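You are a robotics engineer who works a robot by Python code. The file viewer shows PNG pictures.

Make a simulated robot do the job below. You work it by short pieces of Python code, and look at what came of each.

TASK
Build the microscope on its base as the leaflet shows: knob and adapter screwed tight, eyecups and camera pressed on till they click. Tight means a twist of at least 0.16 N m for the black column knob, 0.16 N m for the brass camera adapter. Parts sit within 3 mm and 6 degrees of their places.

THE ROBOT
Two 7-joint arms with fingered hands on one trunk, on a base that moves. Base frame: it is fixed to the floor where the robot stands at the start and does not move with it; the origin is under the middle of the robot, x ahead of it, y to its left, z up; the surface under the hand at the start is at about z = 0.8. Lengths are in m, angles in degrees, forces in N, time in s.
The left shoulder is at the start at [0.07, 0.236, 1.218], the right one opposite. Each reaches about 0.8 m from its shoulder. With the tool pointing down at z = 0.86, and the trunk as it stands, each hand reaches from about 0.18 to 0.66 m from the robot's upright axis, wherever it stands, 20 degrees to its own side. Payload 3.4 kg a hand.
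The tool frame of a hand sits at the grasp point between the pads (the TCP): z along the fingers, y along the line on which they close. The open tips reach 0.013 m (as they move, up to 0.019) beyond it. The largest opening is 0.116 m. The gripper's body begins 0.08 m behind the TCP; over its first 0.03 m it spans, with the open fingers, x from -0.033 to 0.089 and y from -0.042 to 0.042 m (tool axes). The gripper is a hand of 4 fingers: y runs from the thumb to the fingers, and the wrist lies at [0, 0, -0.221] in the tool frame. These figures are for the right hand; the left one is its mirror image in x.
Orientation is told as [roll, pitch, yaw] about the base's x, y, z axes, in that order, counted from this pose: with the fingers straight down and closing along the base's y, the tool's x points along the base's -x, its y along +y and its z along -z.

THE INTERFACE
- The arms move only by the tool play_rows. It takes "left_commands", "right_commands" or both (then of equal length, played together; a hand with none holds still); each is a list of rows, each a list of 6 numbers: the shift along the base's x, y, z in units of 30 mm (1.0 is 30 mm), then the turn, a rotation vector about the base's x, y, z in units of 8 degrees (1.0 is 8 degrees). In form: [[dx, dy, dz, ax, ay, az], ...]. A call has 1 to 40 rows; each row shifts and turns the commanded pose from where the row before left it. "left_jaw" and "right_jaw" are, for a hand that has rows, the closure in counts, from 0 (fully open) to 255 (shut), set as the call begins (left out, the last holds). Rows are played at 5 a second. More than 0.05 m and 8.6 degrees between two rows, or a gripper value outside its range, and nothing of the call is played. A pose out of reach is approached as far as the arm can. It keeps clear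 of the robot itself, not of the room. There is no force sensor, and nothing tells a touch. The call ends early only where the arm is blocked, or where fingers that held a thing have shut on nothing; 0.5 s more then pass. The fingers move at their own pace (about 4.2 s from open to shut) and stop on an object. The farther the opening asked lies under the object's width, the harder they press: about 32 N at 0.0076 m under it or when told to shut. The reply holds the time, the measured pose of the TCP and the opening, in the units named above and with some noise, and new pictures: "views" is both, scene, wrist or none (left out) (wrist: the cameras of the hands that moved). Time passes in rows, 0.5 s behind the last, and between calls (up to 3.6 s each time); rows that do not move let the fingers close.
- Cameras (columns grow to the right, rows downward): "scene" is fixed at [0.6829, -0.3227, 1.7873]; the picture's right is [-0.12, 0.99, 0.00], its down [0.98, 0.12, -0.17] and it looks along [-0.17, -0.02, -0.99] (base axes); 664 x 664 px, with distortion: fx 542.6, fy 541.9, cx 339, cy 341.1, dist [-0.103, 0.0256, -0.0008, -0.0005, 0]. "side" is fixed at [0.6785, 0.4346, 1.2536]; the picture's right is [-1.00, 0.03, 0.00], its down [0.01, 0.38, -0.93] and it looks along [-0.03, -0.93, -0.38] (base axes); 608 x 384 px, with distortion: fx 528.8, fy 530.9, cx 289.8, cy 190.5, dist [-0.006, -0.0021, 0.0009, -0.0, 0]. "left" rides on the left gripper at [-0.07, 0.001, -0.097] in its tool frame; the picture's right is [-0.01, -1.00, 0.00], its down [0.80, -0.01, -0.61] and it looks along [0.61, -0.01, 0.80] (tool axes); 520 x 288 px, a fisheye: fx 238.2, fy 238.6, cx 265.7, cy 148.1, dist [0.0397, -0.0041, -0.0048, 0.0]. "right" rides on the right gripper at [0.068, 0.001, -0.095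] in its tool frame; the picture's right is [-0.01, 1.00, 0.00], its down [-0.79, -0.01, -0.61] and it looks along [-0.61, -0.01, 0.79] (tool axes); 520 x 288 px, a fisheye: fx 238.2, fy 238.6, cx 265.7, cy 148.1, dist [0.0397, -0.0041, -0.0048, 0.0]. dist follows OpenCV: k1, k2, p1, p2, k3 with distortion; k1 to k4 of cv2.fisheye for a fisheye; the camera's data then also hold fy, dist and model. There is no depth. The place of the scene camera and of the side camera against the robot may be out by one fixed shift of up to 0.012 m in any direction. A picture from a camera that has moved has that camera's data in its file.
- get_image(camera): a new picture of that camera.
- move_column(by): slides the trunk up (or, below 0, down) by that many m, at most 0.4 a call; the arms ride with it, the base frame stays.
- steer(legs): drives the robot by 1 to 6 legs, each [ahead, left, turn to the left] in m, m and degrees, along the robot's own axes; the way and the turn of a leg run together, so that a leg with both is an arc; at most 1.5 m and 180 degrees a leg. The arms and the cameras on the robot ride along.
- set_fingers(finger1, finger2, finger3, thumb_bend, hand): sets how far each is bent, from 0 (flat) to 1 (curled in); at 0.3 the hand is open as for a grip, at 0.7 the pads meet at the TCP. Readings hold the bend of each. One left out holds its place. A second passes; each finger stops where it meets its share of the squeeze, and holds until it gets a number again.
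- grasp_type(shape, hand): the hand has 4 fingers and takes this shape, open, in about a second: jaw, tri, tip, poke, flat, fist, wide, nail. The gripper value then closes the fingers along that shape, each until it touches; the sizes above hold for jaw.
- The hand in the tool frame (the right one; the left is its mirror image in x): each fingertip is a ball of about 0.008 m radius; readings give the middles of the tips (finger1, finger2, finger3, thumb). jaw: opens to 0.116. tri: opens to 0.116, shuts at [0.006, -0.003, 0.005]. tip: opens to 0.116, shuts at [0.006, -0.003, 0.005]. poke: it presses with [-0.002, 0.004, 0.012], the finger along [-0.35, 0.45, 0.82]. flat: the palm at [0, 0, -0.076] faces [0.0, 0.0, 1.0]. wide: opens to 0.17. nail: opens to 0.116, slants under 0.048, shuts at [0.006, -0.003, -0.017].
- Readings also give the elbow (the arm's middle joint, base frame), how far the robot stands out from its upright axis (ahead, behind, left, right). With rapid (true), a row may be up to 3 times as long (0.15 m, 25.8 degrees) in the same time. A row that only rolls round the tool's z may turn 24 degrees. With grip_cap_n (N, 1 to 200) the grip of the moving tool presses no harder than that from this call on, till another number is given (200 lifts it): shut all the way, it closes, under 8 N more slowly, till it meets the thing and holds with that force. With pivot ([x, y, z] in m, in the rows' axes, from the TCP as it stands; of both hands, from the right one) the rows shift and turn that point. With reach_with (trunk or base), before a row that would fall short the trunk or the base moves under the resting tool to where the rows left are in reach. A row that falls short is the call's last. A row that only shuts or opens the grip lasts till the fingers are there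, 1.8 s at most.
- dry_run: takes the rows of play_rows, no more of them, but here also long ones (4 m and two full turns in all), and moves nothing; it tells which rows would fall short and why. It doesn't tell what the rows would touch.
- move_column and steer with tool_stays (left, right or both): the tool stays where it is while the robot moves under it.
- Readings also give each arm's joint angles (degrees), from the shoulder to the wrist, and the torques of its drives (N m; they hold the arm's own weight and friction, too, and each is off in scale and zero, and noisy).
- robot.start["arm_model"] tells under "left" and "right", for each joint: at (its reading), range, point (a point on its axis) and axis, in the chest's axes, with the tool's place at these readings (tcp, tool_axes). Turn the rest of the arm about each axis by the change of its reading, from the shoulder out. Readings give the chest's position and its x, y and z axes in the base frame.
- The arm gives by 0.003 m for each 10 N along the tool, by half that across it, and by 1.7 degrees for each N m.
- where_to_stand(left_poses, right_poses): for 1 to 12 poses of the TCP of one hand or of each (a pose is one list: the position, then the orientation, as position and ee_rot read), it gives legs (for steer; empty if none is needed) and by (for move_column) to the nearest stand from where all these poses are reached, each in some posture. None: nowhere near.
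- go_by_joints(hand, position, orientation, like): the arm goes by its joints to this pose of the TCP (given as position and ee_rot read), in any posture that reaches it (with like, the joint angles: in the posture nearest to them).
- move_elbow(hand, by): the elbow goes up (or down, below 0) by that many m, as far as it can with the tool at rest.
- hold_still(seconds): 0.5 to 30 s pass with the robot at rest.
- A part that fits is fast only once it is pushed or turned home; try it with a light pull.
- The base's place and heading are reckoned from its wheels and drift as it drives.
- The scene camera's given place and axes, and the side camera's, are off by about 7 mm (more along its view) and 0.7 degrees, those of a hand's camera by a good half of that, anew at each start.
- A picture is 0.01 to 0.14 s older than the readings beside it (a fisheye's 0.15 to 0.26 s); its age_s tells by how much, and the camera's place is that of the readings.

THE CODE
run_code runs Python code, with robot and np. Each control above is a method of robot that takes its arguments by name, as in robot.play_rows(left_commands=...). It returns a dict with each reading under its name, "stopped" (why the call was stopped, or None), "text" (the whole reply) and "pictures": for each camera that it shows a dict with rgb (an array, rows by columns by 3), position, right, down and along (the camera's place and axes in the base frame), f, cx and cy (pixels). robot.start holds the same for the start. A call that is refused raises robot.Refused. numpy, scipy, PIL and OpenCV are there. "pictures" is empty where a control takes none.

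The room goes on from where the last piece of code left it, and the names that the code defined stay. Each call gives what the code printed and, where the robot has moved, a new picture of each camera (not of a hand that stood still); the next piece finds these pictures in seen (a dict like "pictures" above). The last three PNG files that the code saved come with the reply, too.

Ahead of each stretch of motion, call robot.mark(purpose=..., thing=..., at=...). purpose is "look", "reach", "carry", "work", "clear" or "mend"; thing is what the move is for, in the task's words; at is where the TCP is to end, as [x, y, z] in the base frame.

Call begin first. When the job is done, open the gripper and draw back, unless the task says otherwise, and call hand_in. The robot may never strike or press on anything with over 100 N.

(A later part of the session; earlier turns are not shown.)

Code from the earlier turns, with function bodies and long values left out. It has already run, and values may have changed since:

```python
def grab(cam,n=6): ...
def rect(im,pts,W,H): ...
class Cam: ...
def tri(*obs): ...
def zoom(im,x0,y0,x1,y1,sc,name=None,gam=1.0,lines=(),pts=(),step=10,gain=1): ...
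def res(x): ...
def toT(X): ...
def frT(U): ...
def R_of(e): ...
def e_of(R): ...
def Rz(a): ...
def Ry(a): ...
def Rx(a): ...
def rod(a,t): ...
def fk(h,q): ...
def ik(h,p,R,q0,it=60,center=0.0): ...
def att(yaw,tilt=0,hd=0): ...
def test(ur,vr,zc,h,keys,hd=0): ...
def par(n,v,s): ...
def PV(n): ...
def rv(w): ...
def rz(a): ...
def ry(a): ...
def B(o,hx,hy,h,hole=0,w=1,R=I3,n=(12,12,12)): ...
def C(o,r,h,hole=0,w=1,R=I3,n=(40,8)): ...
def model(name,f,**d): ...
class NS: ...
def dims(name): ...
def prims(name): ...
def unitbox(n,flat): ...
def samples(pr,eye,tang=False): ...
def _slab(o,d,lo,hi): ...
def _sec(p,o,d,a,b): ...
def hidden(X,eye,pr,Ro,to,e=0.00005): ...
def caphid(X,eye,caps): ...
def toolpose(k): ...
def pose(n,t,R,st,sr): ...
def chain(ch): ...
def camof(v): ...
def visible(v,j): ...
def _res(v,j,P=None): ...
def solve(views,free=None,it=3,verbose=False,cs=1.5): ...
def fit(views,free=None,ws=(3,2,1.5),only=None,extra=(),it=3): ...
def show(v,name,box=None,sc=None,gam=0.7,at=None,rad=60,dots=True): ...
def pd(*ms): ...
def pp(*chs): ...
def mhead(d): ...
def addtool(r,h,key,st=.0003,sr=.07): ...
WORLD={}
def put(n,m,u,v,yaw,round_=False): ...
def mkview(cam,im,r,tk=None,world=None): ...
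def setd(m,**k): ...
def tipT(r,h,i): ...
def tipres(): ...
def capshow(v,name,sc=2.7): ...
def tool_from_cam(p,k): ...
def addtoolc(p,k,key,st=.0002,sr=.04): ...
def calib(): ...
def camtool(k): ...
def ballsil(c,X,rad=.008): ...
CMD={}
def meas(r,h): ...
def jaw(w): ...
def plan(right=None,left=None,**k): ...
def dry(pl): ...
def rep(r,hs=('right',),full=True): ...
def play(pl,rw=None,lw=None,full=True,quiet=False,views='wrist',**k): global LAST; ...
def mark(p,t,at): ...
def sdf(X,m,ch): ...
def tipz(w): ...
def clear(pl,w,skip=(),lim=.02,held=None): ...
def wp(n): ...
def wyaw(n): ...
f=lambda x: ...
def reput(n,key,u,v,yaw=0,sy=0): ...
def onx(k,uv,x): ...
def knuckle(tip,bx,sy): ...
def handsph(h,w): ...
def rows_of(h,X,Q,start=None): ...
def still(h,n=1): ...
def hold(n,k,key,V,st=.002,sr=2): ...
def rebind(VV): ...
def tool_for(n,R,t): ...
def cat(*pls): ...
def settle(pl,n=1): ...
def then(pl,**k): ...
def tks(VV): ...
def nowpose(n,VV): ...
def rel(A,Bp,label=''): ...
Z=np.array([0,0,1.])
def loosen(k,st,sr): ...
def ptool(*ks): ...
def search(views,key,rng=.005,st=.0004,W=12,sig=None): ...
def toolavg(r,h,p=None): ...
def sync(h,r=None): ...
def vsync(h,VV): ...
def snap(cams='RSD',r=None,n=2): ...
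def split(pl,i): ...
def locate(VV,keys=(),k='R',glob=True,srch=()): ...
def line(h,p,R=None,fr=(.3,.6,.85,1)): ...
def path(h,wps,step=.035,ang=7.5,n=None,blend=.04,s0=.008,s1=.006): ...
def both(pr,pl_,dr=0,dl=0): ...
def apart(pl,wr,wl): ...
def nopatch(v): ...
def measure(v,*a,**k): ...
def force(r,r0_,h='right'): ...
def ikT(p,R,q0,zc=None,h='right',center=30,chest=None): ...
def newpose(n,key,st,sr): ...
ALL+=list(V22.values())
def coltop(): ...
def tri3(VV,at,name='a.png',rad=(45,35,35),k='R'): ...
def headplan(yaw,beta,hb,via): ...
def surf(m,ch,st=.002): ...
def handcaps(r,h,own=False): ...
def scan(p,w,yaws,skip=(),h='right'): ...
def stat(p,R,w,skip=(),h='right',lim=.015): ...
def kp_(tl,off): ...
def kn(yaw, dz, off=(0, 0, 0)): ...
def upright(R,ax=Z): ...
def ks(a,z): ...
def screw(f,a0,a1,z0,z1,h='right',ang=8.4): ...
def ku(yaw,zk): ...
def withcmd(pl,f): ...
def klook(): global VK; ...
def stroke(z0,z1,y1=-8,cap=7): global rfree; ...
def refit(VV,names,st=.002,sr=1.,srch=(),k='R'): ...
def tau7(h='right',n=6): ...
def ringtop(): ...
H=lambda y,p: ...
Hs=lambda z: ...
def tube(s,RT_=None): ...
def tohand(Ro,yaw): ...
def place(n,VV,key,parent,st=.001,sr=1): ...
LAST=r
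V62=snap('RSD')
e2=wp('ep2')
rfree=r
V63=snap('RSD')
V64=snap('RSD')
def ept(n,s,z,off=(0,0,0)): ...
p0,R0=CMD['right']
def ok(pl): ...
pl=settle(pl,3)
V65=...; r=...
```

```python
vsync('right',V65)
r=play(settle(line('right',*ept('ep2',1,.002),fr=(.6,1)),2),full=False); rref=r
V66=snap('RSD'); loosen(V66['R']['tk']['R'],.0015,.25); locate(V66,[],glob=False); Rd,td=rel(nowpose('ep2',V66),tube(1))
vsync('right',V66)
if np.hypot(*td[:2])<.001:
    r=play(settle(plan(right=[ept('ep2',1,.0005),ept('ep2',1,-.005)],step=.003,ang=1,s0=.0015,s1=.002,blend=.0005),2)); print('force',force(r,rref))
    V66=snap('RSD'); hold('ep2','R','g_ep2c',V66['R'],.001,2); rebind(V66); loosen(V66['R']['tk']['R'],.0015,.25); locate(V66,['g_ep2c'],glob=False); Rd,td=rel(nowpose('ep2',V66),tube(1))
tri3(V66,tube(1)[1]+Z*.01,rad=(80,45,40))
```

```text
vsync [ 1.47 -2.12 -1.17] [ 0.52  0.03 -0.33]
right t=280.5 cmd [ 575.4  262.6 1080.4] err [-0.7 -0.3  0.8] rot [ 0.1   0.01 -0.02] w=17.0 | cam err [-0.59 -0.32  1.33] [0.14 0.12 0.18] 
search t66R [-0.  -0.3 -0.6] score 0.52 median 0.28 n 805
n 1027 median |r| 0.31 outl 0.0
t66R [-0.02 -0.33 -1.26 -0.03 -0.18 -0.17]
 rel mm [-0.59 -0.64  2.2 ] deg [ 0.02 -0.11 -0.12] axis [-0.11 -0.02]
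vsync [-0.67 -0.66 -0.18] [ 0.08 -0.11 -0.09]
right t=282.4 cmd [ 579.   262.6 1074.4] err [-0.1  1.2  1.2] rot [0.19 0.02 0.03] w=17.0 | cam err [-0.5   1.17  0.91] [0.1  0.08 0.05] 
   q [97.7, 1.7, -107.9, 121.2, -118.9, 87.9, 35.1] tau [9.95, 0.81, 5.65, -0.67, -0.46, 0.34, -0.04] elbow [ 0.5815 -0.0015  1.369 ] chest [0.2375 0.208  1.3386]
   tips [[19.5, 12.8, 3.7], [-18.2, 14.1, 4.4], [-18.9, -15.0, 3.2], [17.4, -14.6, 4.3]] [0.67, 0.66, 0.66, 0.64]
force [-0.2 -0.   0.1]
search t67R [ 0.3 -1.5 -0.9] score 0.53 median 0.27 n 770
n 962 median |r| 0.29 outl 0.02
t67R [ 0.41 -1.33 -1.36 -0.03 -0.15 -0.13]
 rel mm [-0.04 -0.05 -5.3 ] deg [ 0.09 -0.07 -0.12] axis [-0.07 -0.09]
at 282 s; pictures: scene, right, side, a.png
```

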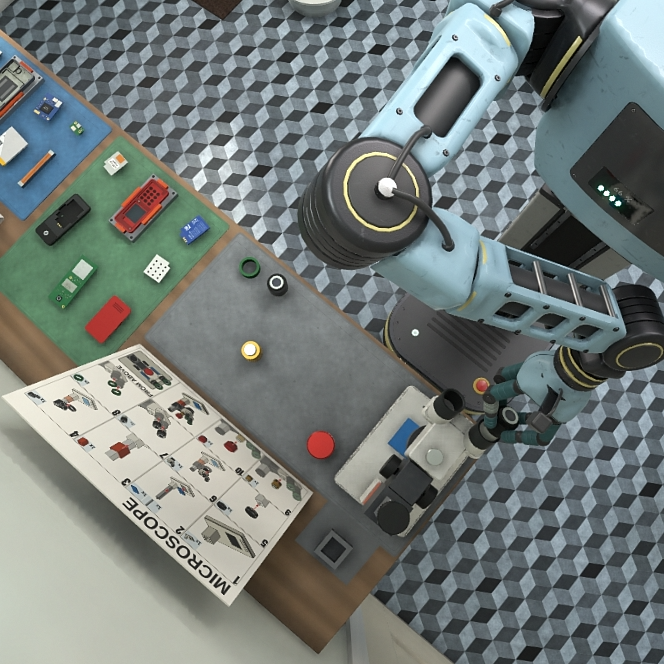

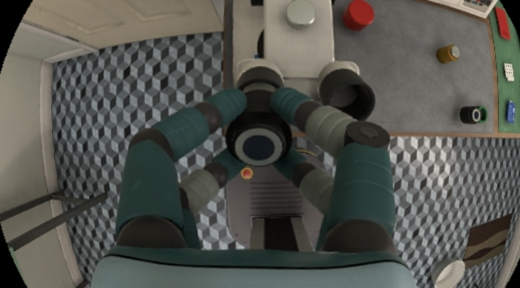

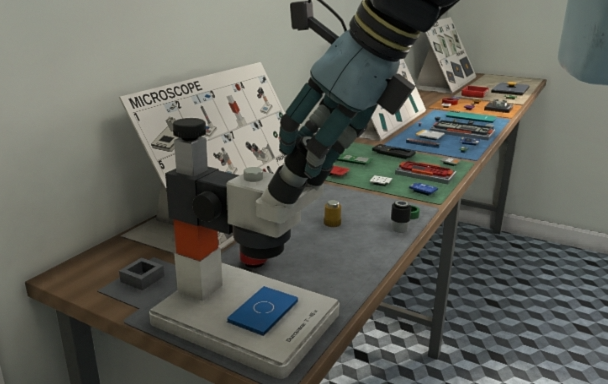

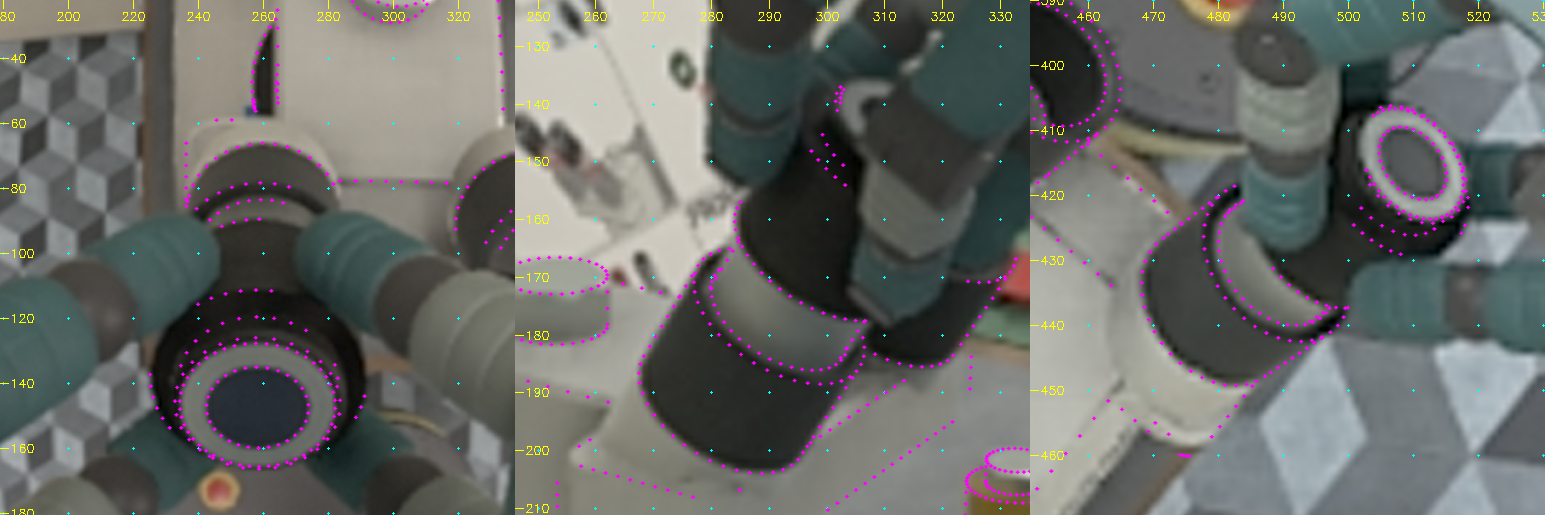

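```python
WORLD['ep2']=('ep',('@R','g_ep2b'))
r=play(settle(plan(right=[ept('ep2',1,-.0228)],step=.006,s0=.004,s1=.002),2)); print('force',force(r,rref))
V68=snap('RSD'); hold('ep2','R','g_ep2d',V68['R'],.001,2); rebind(V68); loosen(V68['R']['tk']['R'],.0015,.25); locate(V68,['g_ep2d'],glob=False); Rd,td=rel(nowpose('ep2',V68),tube(1))
tri3(V68,tube(1)[1]+Z*.01,rad=(80,45,40))
e1=wp('ep1'); p0,R0=CMD['right']; ax=tube(1)[0][:,2]
place('ep2',V68,'p_ep2_68',WORLD['head'][1])
pl=line('right',p0+ax*.001,R0,fr=(.4,.7,1))
pl=then(pl,right=[(p0+ax*.04,R0),((.575,.2,1.11),att(180,22,0)),((.605,.08,1.06),att(180,8,0)),((.612,-.06,.97),att(180,1,0)),(e1+[0,.008,.115],att(180)),(e1+Z*.08,att(180))],step=.034,s0=.006,s1=.005)
pl=settle(pl,3); clear(pl,.034); print(ok(pl))
```

```text
right t=284.4 cmd [ 588.2  262.6 1059.1] err [0.1 0.7 1.4] rot [ 0.1   0.01 -0.02] w=18.1 | cam err [-0.71  1.4   2.04] [0.07 0.09 0.09] 
   q [96.5, 1.8, -110.1, 119.3, -121.0, 86.0, 34.4] tau [9.64, 1.32, 4.65, -0.61, -0.3, 0.33, 0.01] elbow [0.5848 0.0001 1.3607] chest [0.237  0.2083 1.3387]
   tips [[19.5, 12.8, 3.7], [-19.6, 14.3, 2.5], [-19.1, -15.2, 2.8], [18.2, -14.3, 2.4]] [0.67, 0.66, 0.66, 0.64]
force [-1.   0.5  2.6]
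search t68R [-0.  -0.9 -0.3] score 0.52 median 0.28 n 719
n 897 median |r| 0.32 outl 0.01
t68R [ 0.01 -1.09 -0.57  0.02 -0.1  -0.05]
 rel mm [  0.9    0.46 -20.98] deg [ 0.27 -0.36 -0.08] axis [-0.36 -0.27]
right clear: ['ep2-tip 5.3mm@0.0', 'head-tip 11.9mm@0.0']
True
at 284 s; pictures: scene, right, side, a.png
```

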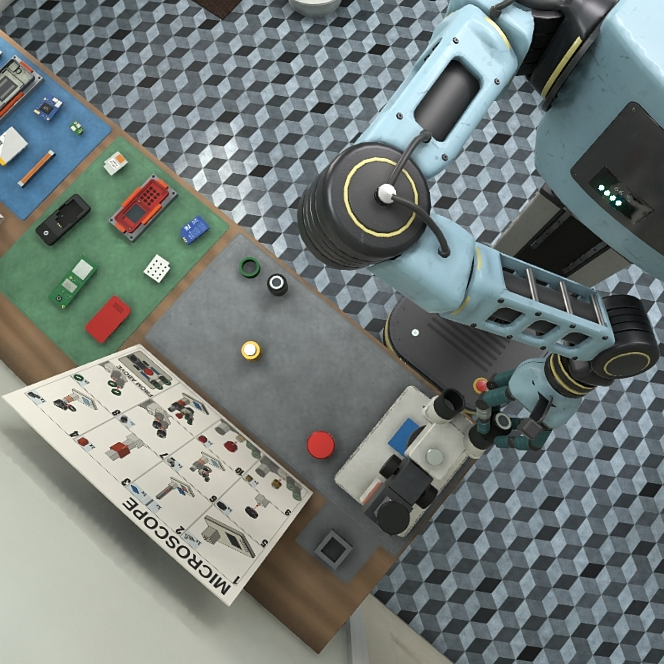

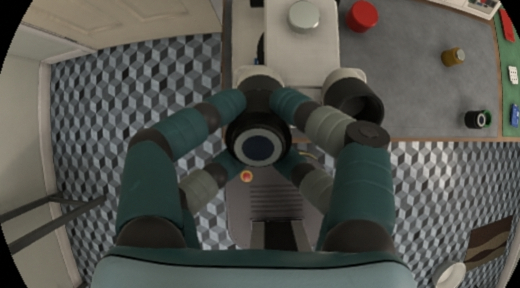

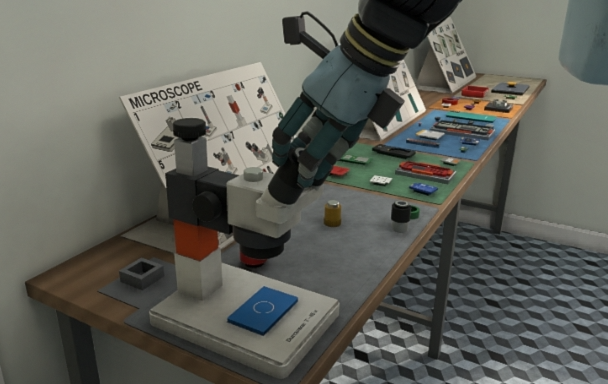

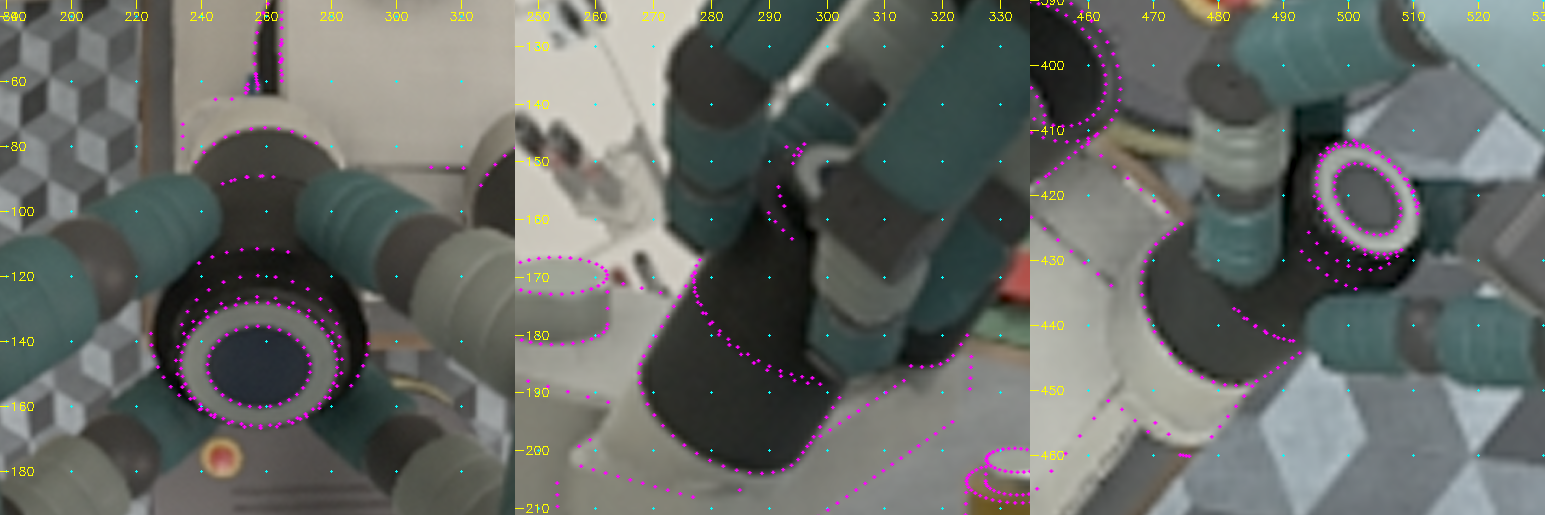

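```python
mark('reach','second eyepiece',e1+Z*.0425)
r=play(pl,rw=.034)
V69=snap('RSD'); loosen(V69['R']['tk']['R'],.0015,.25); ks_=refit(V69,['ep2'],.001,1.); locate(V69,ks_,glob=False); rel(chain(WORLD['ep2'][1]),tube(1),'ep2'); Rd,td=rel(toolpose(V69['R']['tk']['R']),nowpose('ep1',V69),'tool')
vsync('right',V69)
if np.hypot(*td[:2])<.005:
    r=play(settle(plan(right=[(e1+Z*.065,att(180)),(e1+Z*.0425,att(180))],step=.014,s0=.006,s1=.003),1)); rfree=r
    V70=snap('RSD'); loosen(V70['R']['tk']['R'],.002,.25); locate(V70,[],glob=False); Rd,td=rel(toolpose(V70['R']['tk']['R']),nowpose('ep1',V70)); tri3(V70,e1+Z*.04,rad=(80,40,40))
tri3(V69,tube(1)[1]+Z*.01,'b.png',rad=(80,45,40),k='x')
```

```text
right t=292.0 cmd [ 610.6 -146.   882.7] err [-0.   1.   1.2] rot [-0.   0.1  0.3] w=33.9 | cam err [0.71 2.66 1.16] [-0.01  0.15  0.38] 
   q [79.1, 72.4, -121.9, 105.2, -107.4, 50.7, -48.5] tau [8.09, 1.85, 4.68, 0.92, 0.1, 0.08, -0.06] elbow [ 0.417  -0.2767  1.3072] chest [0.2381 0.2067 1.3402]
   tips [[18.5, 25.6, 4.6], [-18.5, 25.5, 5.3], [-19.5, -24.7, 3.8], [18.6, -25.3, 4.9]] [0.58, 0.58, 0.58, 0.58]
search t69R [-0.3  0.6 -0.6] score 0.63 median 0.18 n 293
n 668 median |r| 0.29 outl 0.01
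t69R [-0.76  0.7  -1.11 -0.26 -0.17  0.16]
search t69R [-0.8  0.7 -1.1] score 0.64 median 0.18 n 291
n 670 median |r| 0.29 outl 0.01
t69R [-0.76  0.7  -1.11 -0.26 -0.17  0.16]
ep2 rel mm [  0.91   0.75 -21.52] deg [ 0.8  -1.   -0.08] axis [-1.01 -0.8 ]
tool rel mm [-0.41  2.51 80.07] deg [179.74   0.79   0.07] axis [ 0.05 -0.26]
vsync [-0.41  2.51  0.07] [-0.26 -0.04  0.5 ]
right t=294.0 cmd [ 610.6 -146.   845.2] err [-1.  -2.2  0.8] rot [ 0.1  0.1 -0.1] w=33.9 | cam err [-0.74 -1.37  0.67] [ 0.16  0.16 -0.13] 
   q [73.8, 67.5, -122.3, 98.5, -107.6, 45.0, -47.8] tau [8.02, 2.47, 4.01, 0.34, 0.06, 0.04, 0.0] elbow [ 0.4365 -0.2676  1.2861] chest [0.238  0.2066 1.3402]
   tips [[18.5, 25.6, 4.6], [-18.5, 25.5, 5.3], [-19.5, -24.7, 3.8], [18.6, -25.3, 4.9]] [0.58, 0.58, 0.58, 0.58]
search t70R [0.9 1.8 0.3] score 0.51 median 0.14 n 252
n 221 median |r| 0.34 outl 0.0
t70R [ 0.56  1.86 -0.17 -0.36 -0.14  0.28]
 rel mm [-0.33  0.06 43.05] deg [179.77   0.26   0.01] axis [ 0.01 -0.23]
at 294 s; pictures: scene, right, side, a.png, b.png
```

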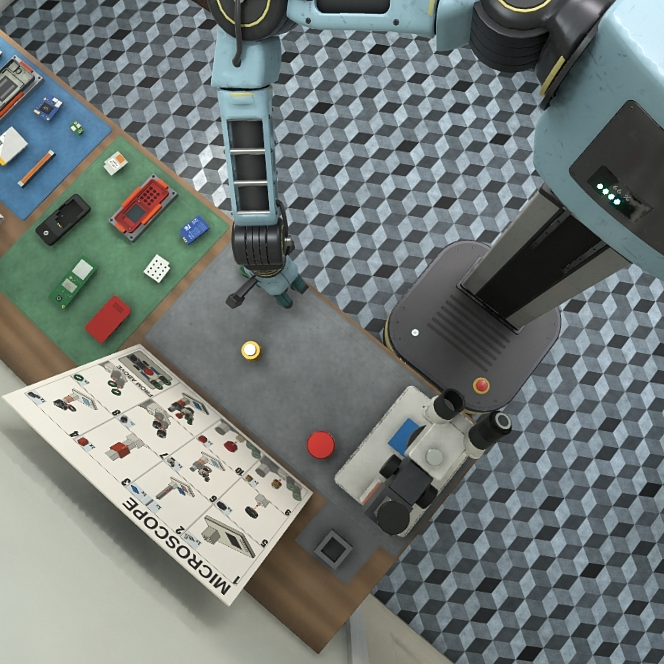

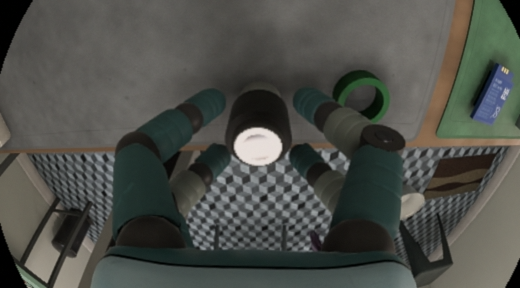

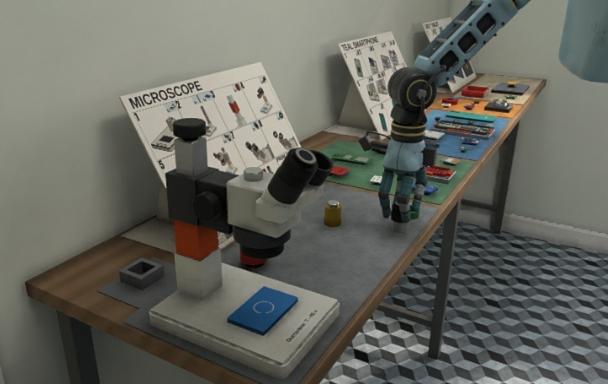

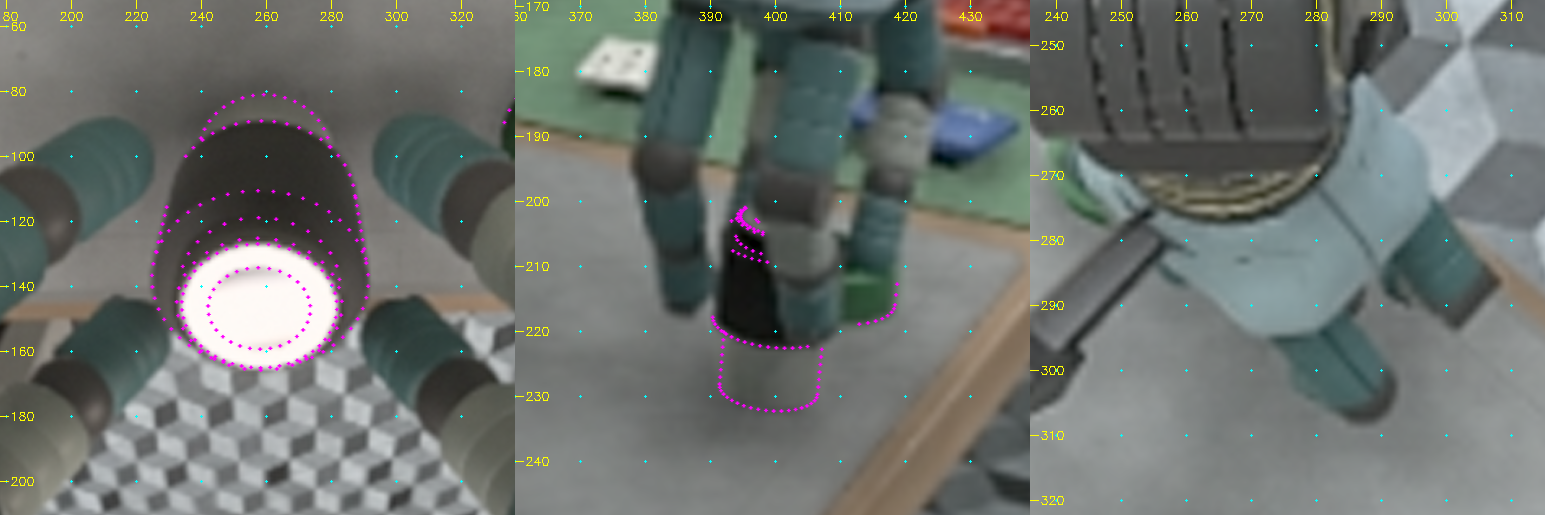

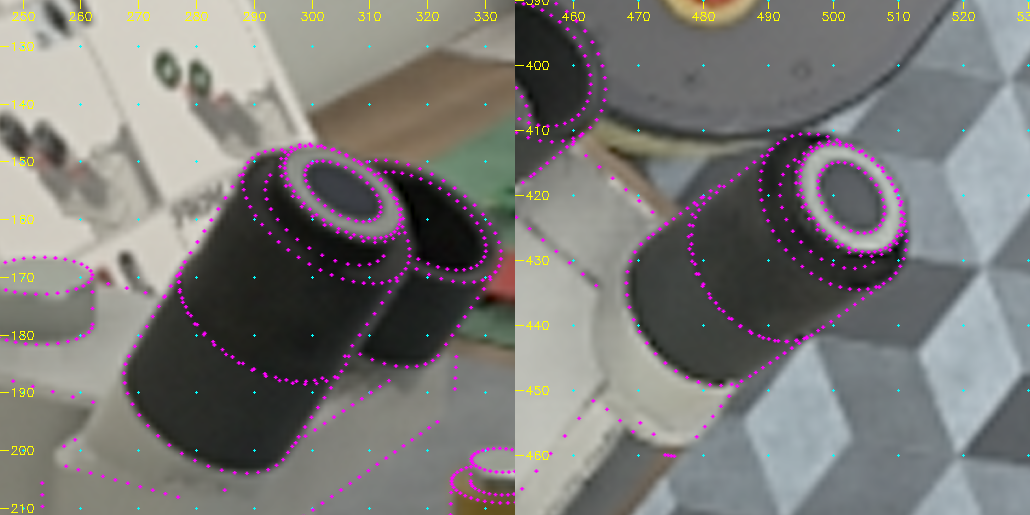

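```python
r=play(still('right',3),rw=.0115,grip_cap_n=9)
V71=snap('RSD'); hold('ep1','R','g_ep1',V71['R'],.0015,2); rebind(V71); loosen(V71['R']['tk']['R'],.0015,.25); locate(V71,['g_ep1'],glob=False,srch=['g_ep1']); Rd,td=rel(toolpose(V71['R']['tk']['R']),nowpose('ep1',V71)); tri3(V71,e1+Z*.04,'b.png',rad=(80,40,40))
p0,R0=CMD['right']
pl=plan(right=[(p0+Z*.03,R0),((.614,-.10,.95),att(180,1,0)),((.612,.05,1.075),att(180,8,0)),((.588,.15,1.115),att(180,21,0)),ept('ep1',-1,.022,(0,-.004,0)),ept('ep1',-1,.008,(0,.002,0))],step=.032,s0=.006,s1=.004)
pl=settle(pl,3); clear(pl,.012)
if np.hypot(*td[:2])<.002 and .013<r['right_width']<.021 and ok(pl):
    mark('carry','second eyepiece',ept('ep1',-1,-.0216)[0]); r=play(pl)
    V72=snap('RSD'); hold('ep1','R','g_ep1b',V72['R'],.001,2); rebind(V72); loosen(V72['R']['tk']['R'],.0015,.25); locate(V72,['g_ep1b'],glob=True)
    rel(nowpose('ep1',V72),tube(-1)); rel(chain(('g_ep1b',)),chain(('g_ep1',))); tri3(V72,tube(-1)[1]+Z*.01,rad=(80,45,40))
```

```text
right t=296.1 cmd [ 610.6 -146.   845.2] err [-1.  -2.3  0.5] rot [ 0.1  0.1 -0.1] w=16.5 | cam err [-0.65 -1.52  0.49] [ 0.15  0.17 -0.14] 
   q [73.8, 67.5, -122.3, 98.5, -107.6, 44.9, -47.8] tau [8.33, 2.17, 4.33, 0.45, 0.02, -0.02, -0.04] elbow [ 0.4365 -0.2676  1.2861] chest [0.2382 0.2065 1.3401]
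   tips [[18.2, 14.4, 4.8], [-19.1, 14.7, 4.0], [-19.5, -15.5, 3.9], [17.9, -15.7, 4.2]] [0.66, 0.65, 0.65, 0.65]
search g_ep1 [-1.2  2.1 -0. ] score 0.48 median 0.14 n 133
search t71R [ 0.6  1.2 -0.3] score 0.57 median 0.18 n 146
n 280 median |r| 0.25 outl 0.0
t71R [ 0.3   1.14 -0.72 -0.11  0.05  0.2 ]
 rel mm [-0.16  0.28 42.23] deg [179.91  -0.19  -0.12] axis [-0.07 -0.09]
right clear: ['head-held 8.0mm@21.0', 'table-held 0.2mm@0.0']
right t=302.4 cmd [ 573.   201.  1085.1] err [ 2.1 -2.4  1.2] rot [ 0.51  0.49 -0.45] w=17.0 | cam err [ 0.66 -1.11  2.23] [ 0.55  0.52 -0.19] 
   q [97.5, 16.1, -107.4, 135.1, -122.1, 90.5, 34.3] tau [9.14, -0.17, 5.04, -0.01, -0.51, 0.33, 0.01] elbow [ 0.5801 -0.0705  1.3614] chest [0.2368 0.2088 1.3359]
   tips [[19.1, 13.3, 4.3], [-19.4, 13.8, 4.3], [-18.4, -15.1, 4.3], [17.8, -14.5, 3.9]] [0.67, 0.66, 0.66, 0.64]
search t72R [-0.  -0.3 -1.2] score 0.51 median 0.27 n 622
n 829 median |r| 0.37 outl 0.01
n 85425 median |r| 0.29 outl 0.02
t72R [-0.18 -0.18 -1.16 -0.05 -0.11 -0.02]
 rel mm [0.9  0.64 7.8 ] deg [ 0.51  0.13 -0.52] axis [ 0.12 -0.51]
 rel mm [-0.05  0.39 -0.09] deg [ 0.21 -0.21  0.01] axis [-0.21 -0.21]
at 302 s; pictures: scene, right, side, b.png, a.png
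```

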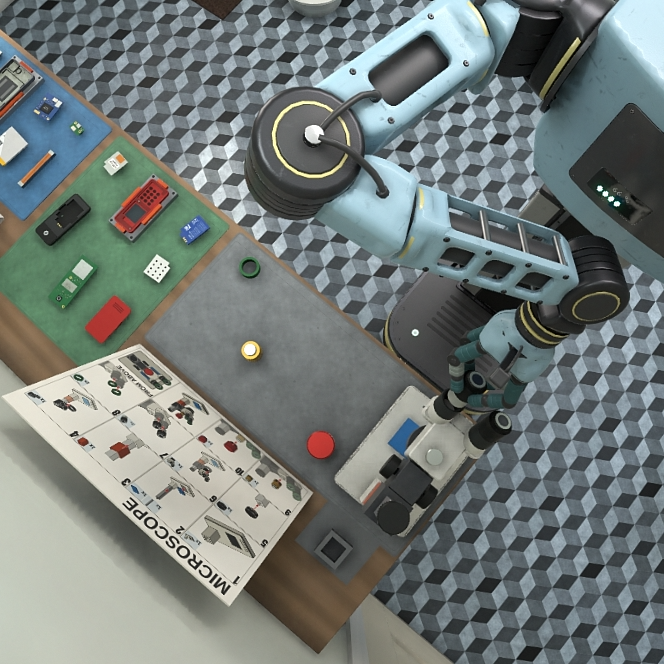

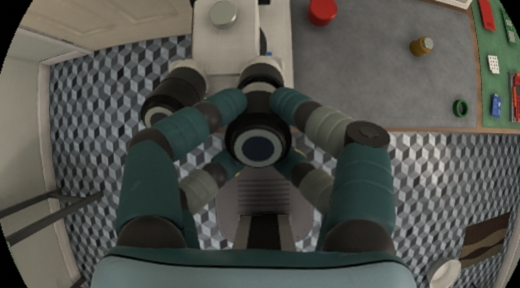

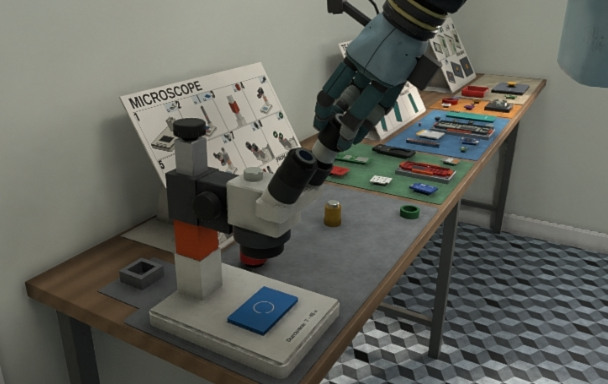

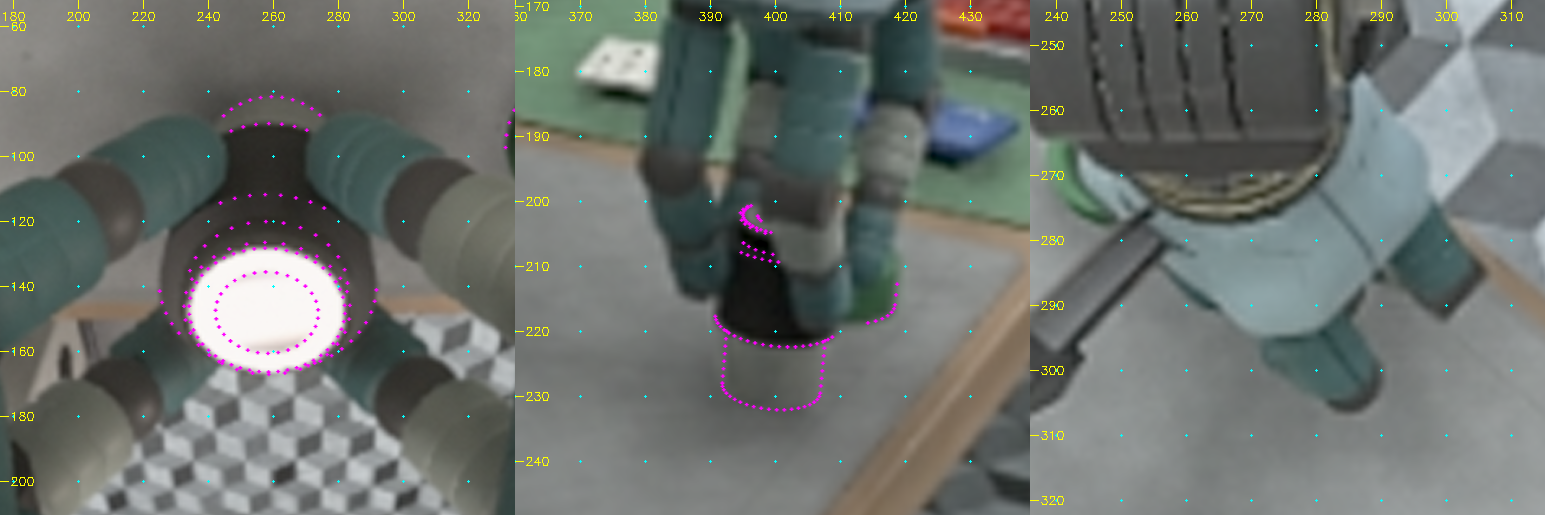

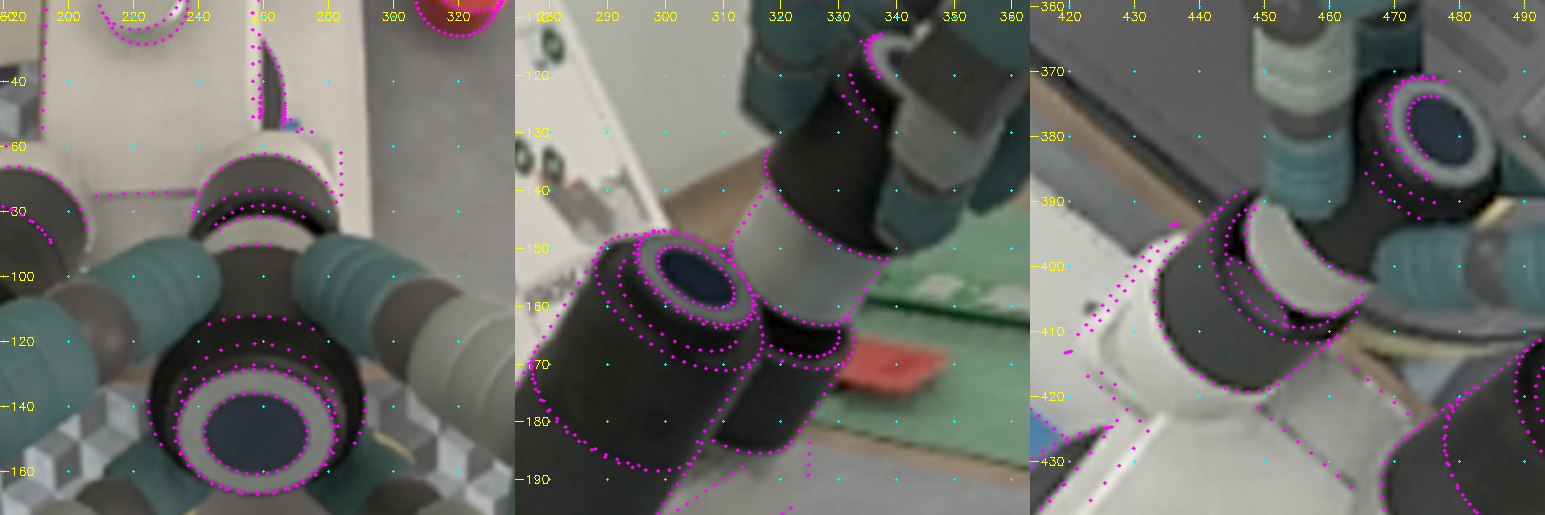

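```python
ks_=refit(V72,['head','ep2'],.0007,.5); locate(V72,ks_+['g_ep1b'],glob=False); rel(nowpose('ep1',V72),tube(-1)); pp(WORLD['head'][1])
vsync('right',V72)
r=play(settle(line('right',*ept('ep1',-1,.002),fr=(.6,1)),2),full=False); rref=r
V73=snap('RSD'); loosen(V73['R']['tk']['R'],.0015,.25); locate(V73,[],glob=False); Rd,td=rel(nowpose('ep1',V73),tube(-1))
vsync('right',V73)
if np.hypot(*td[:2])<.001:
    r=play(settle(plan(right=[ept('ep1',-1,.0005),ept('ep1',-1,-.005)],step=.003,ang=1,s0=.0015,s1=.002,blend=.0005),1)); f=force(r,rref); print('force',f)
    if np.linalg.norm(f)<2:
        r=play(settle(plan(right=[ept('ep1',-1,-.0228)],step=.006,s0=.004,s1=.002),2)); print('force',force(r,rref))
    V73=snap('RSD'); hold('ep1','R','g_ep1c',V73['R'],.001,2); rebind(V73); loosen(V73['R']['tk']['R'],.0015,.25); locate(V73,['g_ep1c'],glob=False); Rd,td=rel(nowpose('ep1',V73),tube(-1))
tri3(V73,tube(-1)[1]+Z*.01,rad=(80,45,40))
```

```text
search t72R [-0.2 -0.2 -1.2] score 0.54 median 0.27 n 614
n 1760 median |r| 0.35 outl 0.01
t72R [-0.16 -0.21 -1.16 -0.05 -0.11 -0.03]
search t72R [-0.2 -0.2 -1.2] score 0.54 median 0.27 n 611
n 1760 median |r| 0.35 outl 0.01
t72R [-0.16 -0.22 -1.12 -0.04 -0.11 -0.03]
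 rel mm [0.9  0.65 7.81] deg [ 0.65  0.1  -0.53] axis [ 0.1  -0.65]
('tab', 'p_base', 'p_head_72') [663.63 230.2  920.82] [-0.26 -1.04  0.21] sd [0.12 0.14 0.06 0.08 0.06 0.05]
vsync [ 1.19 -1.96  0.59] [ 0.49  0.39 -0.35]
right t=303.9 cmd [ 576.4  198.9 1080.2] err [-0.5 -0.3  1.7] rot [ 0.16 -0.3   0.07] w=17.0 | cam err [-0.04 -0.35 -0.69] [ 0.13 -0.24  0.07] 
search t73R [-0.3 -0.  -1.2] score 0.51 median 0.26 n 628
n 840 median |r| 0.32 outl 0.0
t73R [-0.41  0.32 -1.51 -0.08 -0.12 -0.19]
 rel mm [-0.83 -0.01  1.5 ] deg [-0.01 -0.39 -0.13] axis [-0.39  0.01]
vsync [-0.7  -0.01 -1.01] [ 0.06 -0.39 -0.11]
right t=305.5 cmd [ 580.   198.8 1074.2] err [0.4 0.2 1.1] rot [-0.27  0.1   0.42] w=16.8 | cam err [0.08 0.2  0.89] [-0.37  0.22  0.56] 
   q [96.8, 15.6, -109.2, 133.4, -123.5, 89.6, 33.0] tau [10.08, 0.39, 5.24, 0.02, -0.48, 0.34, -0.03] elbow [ 0.5808 -0.0671  1.36  ] chest [0.2369 0.209  1.3358]
   tips [[19.1, 13.3, 4.3], [-19.4, 13.8, 4.3], [-18.4, -15.1, 4.3], [17.8, -14.5, 3.9]] [0.67, 0.66, 0.66, 0.64]
force [-0.2 -0.1  0.2]
right t=307.6 cmd [ 589.2  198.8 1059. ] err [-0.3  1.2  2.7] rot [-0.19  0.1   0.47] w=17.1 | cam err [-0.55  0.63  2.41] [-0.28  0.11  0.56] 
   q [95.5, 15.5, -111.4, 131.2, -126.0, 87.8, 32.2] tau [9.95, 0.51, 5.02, -0.14, -0.56, 0.22, -0.01] elbow [ 0.5811 -0.0674  1.3543] chest [0.2364 0.2088 1.3359]
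   tips [[19.1, 13.3, 4.3], [-19.4, 13.8, 4.3], [-18.4, -15.1, 4.3], [17.8, -14.5, 3.9]] [0.67, 0.66, 0.66, 0.64]
force [-1.  -0.7  1.5]
search t74R [-0.  -0.9 -1.2] score 0.50 median 0.26 n 521
n 686 median |r| 0.33 outl 0.01
t74R [-0.01 -0.6  -1.92 -0.09 -0.1  -0.12]
 rel mm [  0.58   0.4  -21.66] deg [ 0.16 -0.38  0.51] axis [-0.38 -0.16]
at 308 s; pictures: scene, right, side, a.png
```

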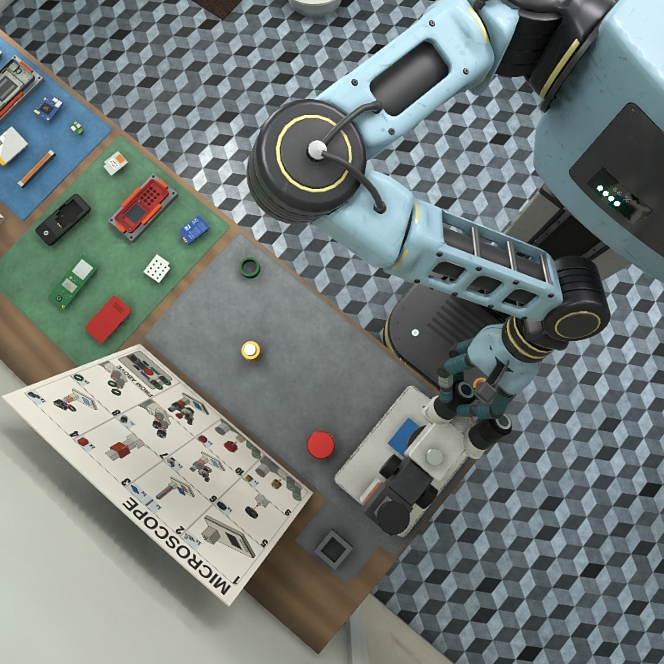

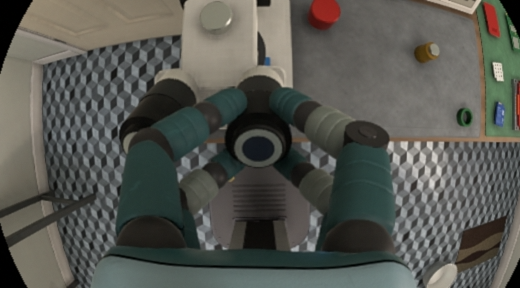

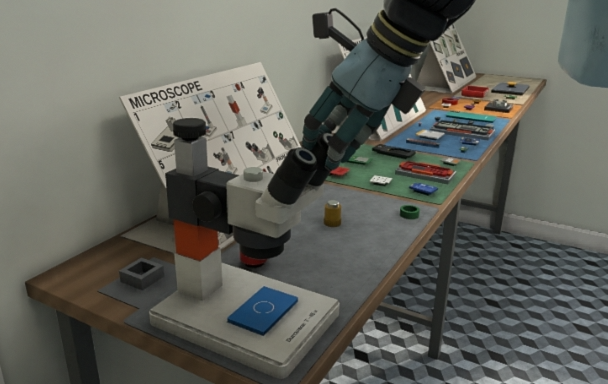

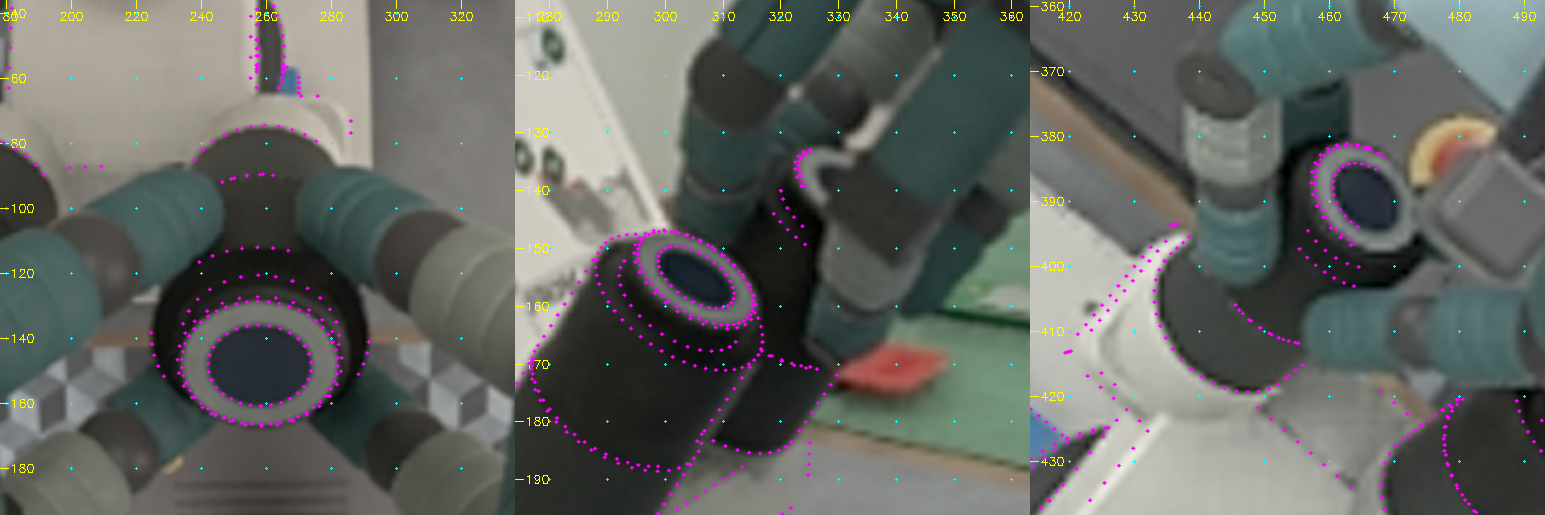

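```python
place('ep1',V73,'p_ep1_74',WORLD['head'][1])
VL=snap('L'); hold('cup2','L','g_cup2b',VL['L'],.001,2); rebind(VL); loosen(VL['L']['tk']['L'],.003,.3); locate(VL,['g_cup2b'],k='L',glob=False,srch=['g_cup2b']); pp(('g_cup2',),('g_cup2b',)); show(VL['L'],'a.png')
vsync('left',VL)
def epseat(n):
    R,t=chain(WORLD[n][1]); return R,t+R[:,2]*dims('ep').z2
def cupt(c,n,z,off=(0,0,0),yaw=0):
    R,t=epseat(n); Ru=tube(1)[0]; Rg,tg=chain(WORLD[c][1][1:])
    Rc=upright(Ru@att(yaw)@Rg,Ru[:,2]); return tool_for(c,Rc,t+Ru@(np.array(off)+Z*z))
c1=wp('cup1'); p0,R0=CMD['right']; ax=tube(1)[0][:,2]
pr=line('right',p0+ax*.001,R0,fr=(.4,.7,1))
pr=then(pr,right=[(p0+ax*.036,R0),((.585,.14,1.09),att(180,21,0)),((.612,.03,1.04),att(180,8,0)),((.618,-.12,.95),att(180,1,0)),(c1+[0,.008,.08],att(180)),(c1+Z*.045,att(180))],step=.034,s0=.006,s1=.005)
pl_=plan(left=[((.66,.40,1.20),att(0,14,0)),((.585,.31,1.135),att(0,27,0)),cupt('cup2','ep2',.036,(0,.006,0)),cupt('cup2','ep2',.016)],step=.028,s0=.006,s1=.004)
print(len(pr['right'][0]),len(pl_['left'][0]))
pl=settle(both(pr,pl_,0,len(pr['right'][0])-len(pl_['left'][0])),3); clear(pl,{'right':.036,'left':.016}); apart(pl,.036,.016); print(ok(pl))
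print(ikT(*cupt('cup2','ep2',.0),np.array(LAST['left_joint angles']),h='left'))
```

```text
search g_cup2b [-0.9  1.5 -0.9] score 0.64 median 0.17 n 68
search t75L [-1.5 -1.8  0.6] score 0.49 median 0.30 n 1012
n 1105 median |r| 0.43 outl 0.04
t75L [-0.65 -3.14 -1.2   0.04  0.34  0.15]
('g_cup2',) [ 1.24 -1.55 14.46] [-179.6    -0.63  179.22] sd [1.43 1.37 1.06 1.12 1.38 2.  ]
('g_cup2b',) [ 0.07  0.04 13.26] [179.23  -0.21 179.2 ] sd [0.2  0.06 0.24 0.3  0.21 2.  ]
vsync [-1.9  -1.39 -0.17] [-0.05  0.24  0.17]
24 18
right clear: ['ep1-tip 6.2mm@0.0', 'ep2-mid 9.9mm@0.0', 'head-tip 12.1mm@0.0']
left clear: ['ep2-held 9.9mm@24.0', 'ep2-tip 13.8mm@24.0']
apart [274. 274. 274. 273. 272. 271. 272. 286. 291. 290. 290. 294. 303. 313. 324. 335. 346. 356. 366. 375. 380. 380. 380. 380. 380. 380. 380.]
left hand would fall short: row 19, 20 (row 19: joint 4 at its end (1 is at the shoulder); short by 0.018 m and 2.0 degrees; the last pose is in reach with the trunk moved by -0.15 m; with reach_with the robot looks for a place from which the rows are in reach)
left fingertips at the last pose, as now bent (base frame): [[0.647, -0.09, 1.096], [0.62, -0.072, 1.076], [0.603, -0.098, 1.077], [0.63, -0.113, 1.098]]
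right fingertips at the last pose, as now bent (base frame): [[0.406, -0.539, 0.845], [0.373, -0.52, 0.845], [0.389, -0.495, 0.845], [0.42, -0.516, 0.846]]
False
(array([ 103.,   21., -115.,  139., -126.,   82.,   33.]), np.float64(0.0), 5, array([0.55, 0.53, 1.39]))
at 308 s; pictures: scene, side, a.png
```

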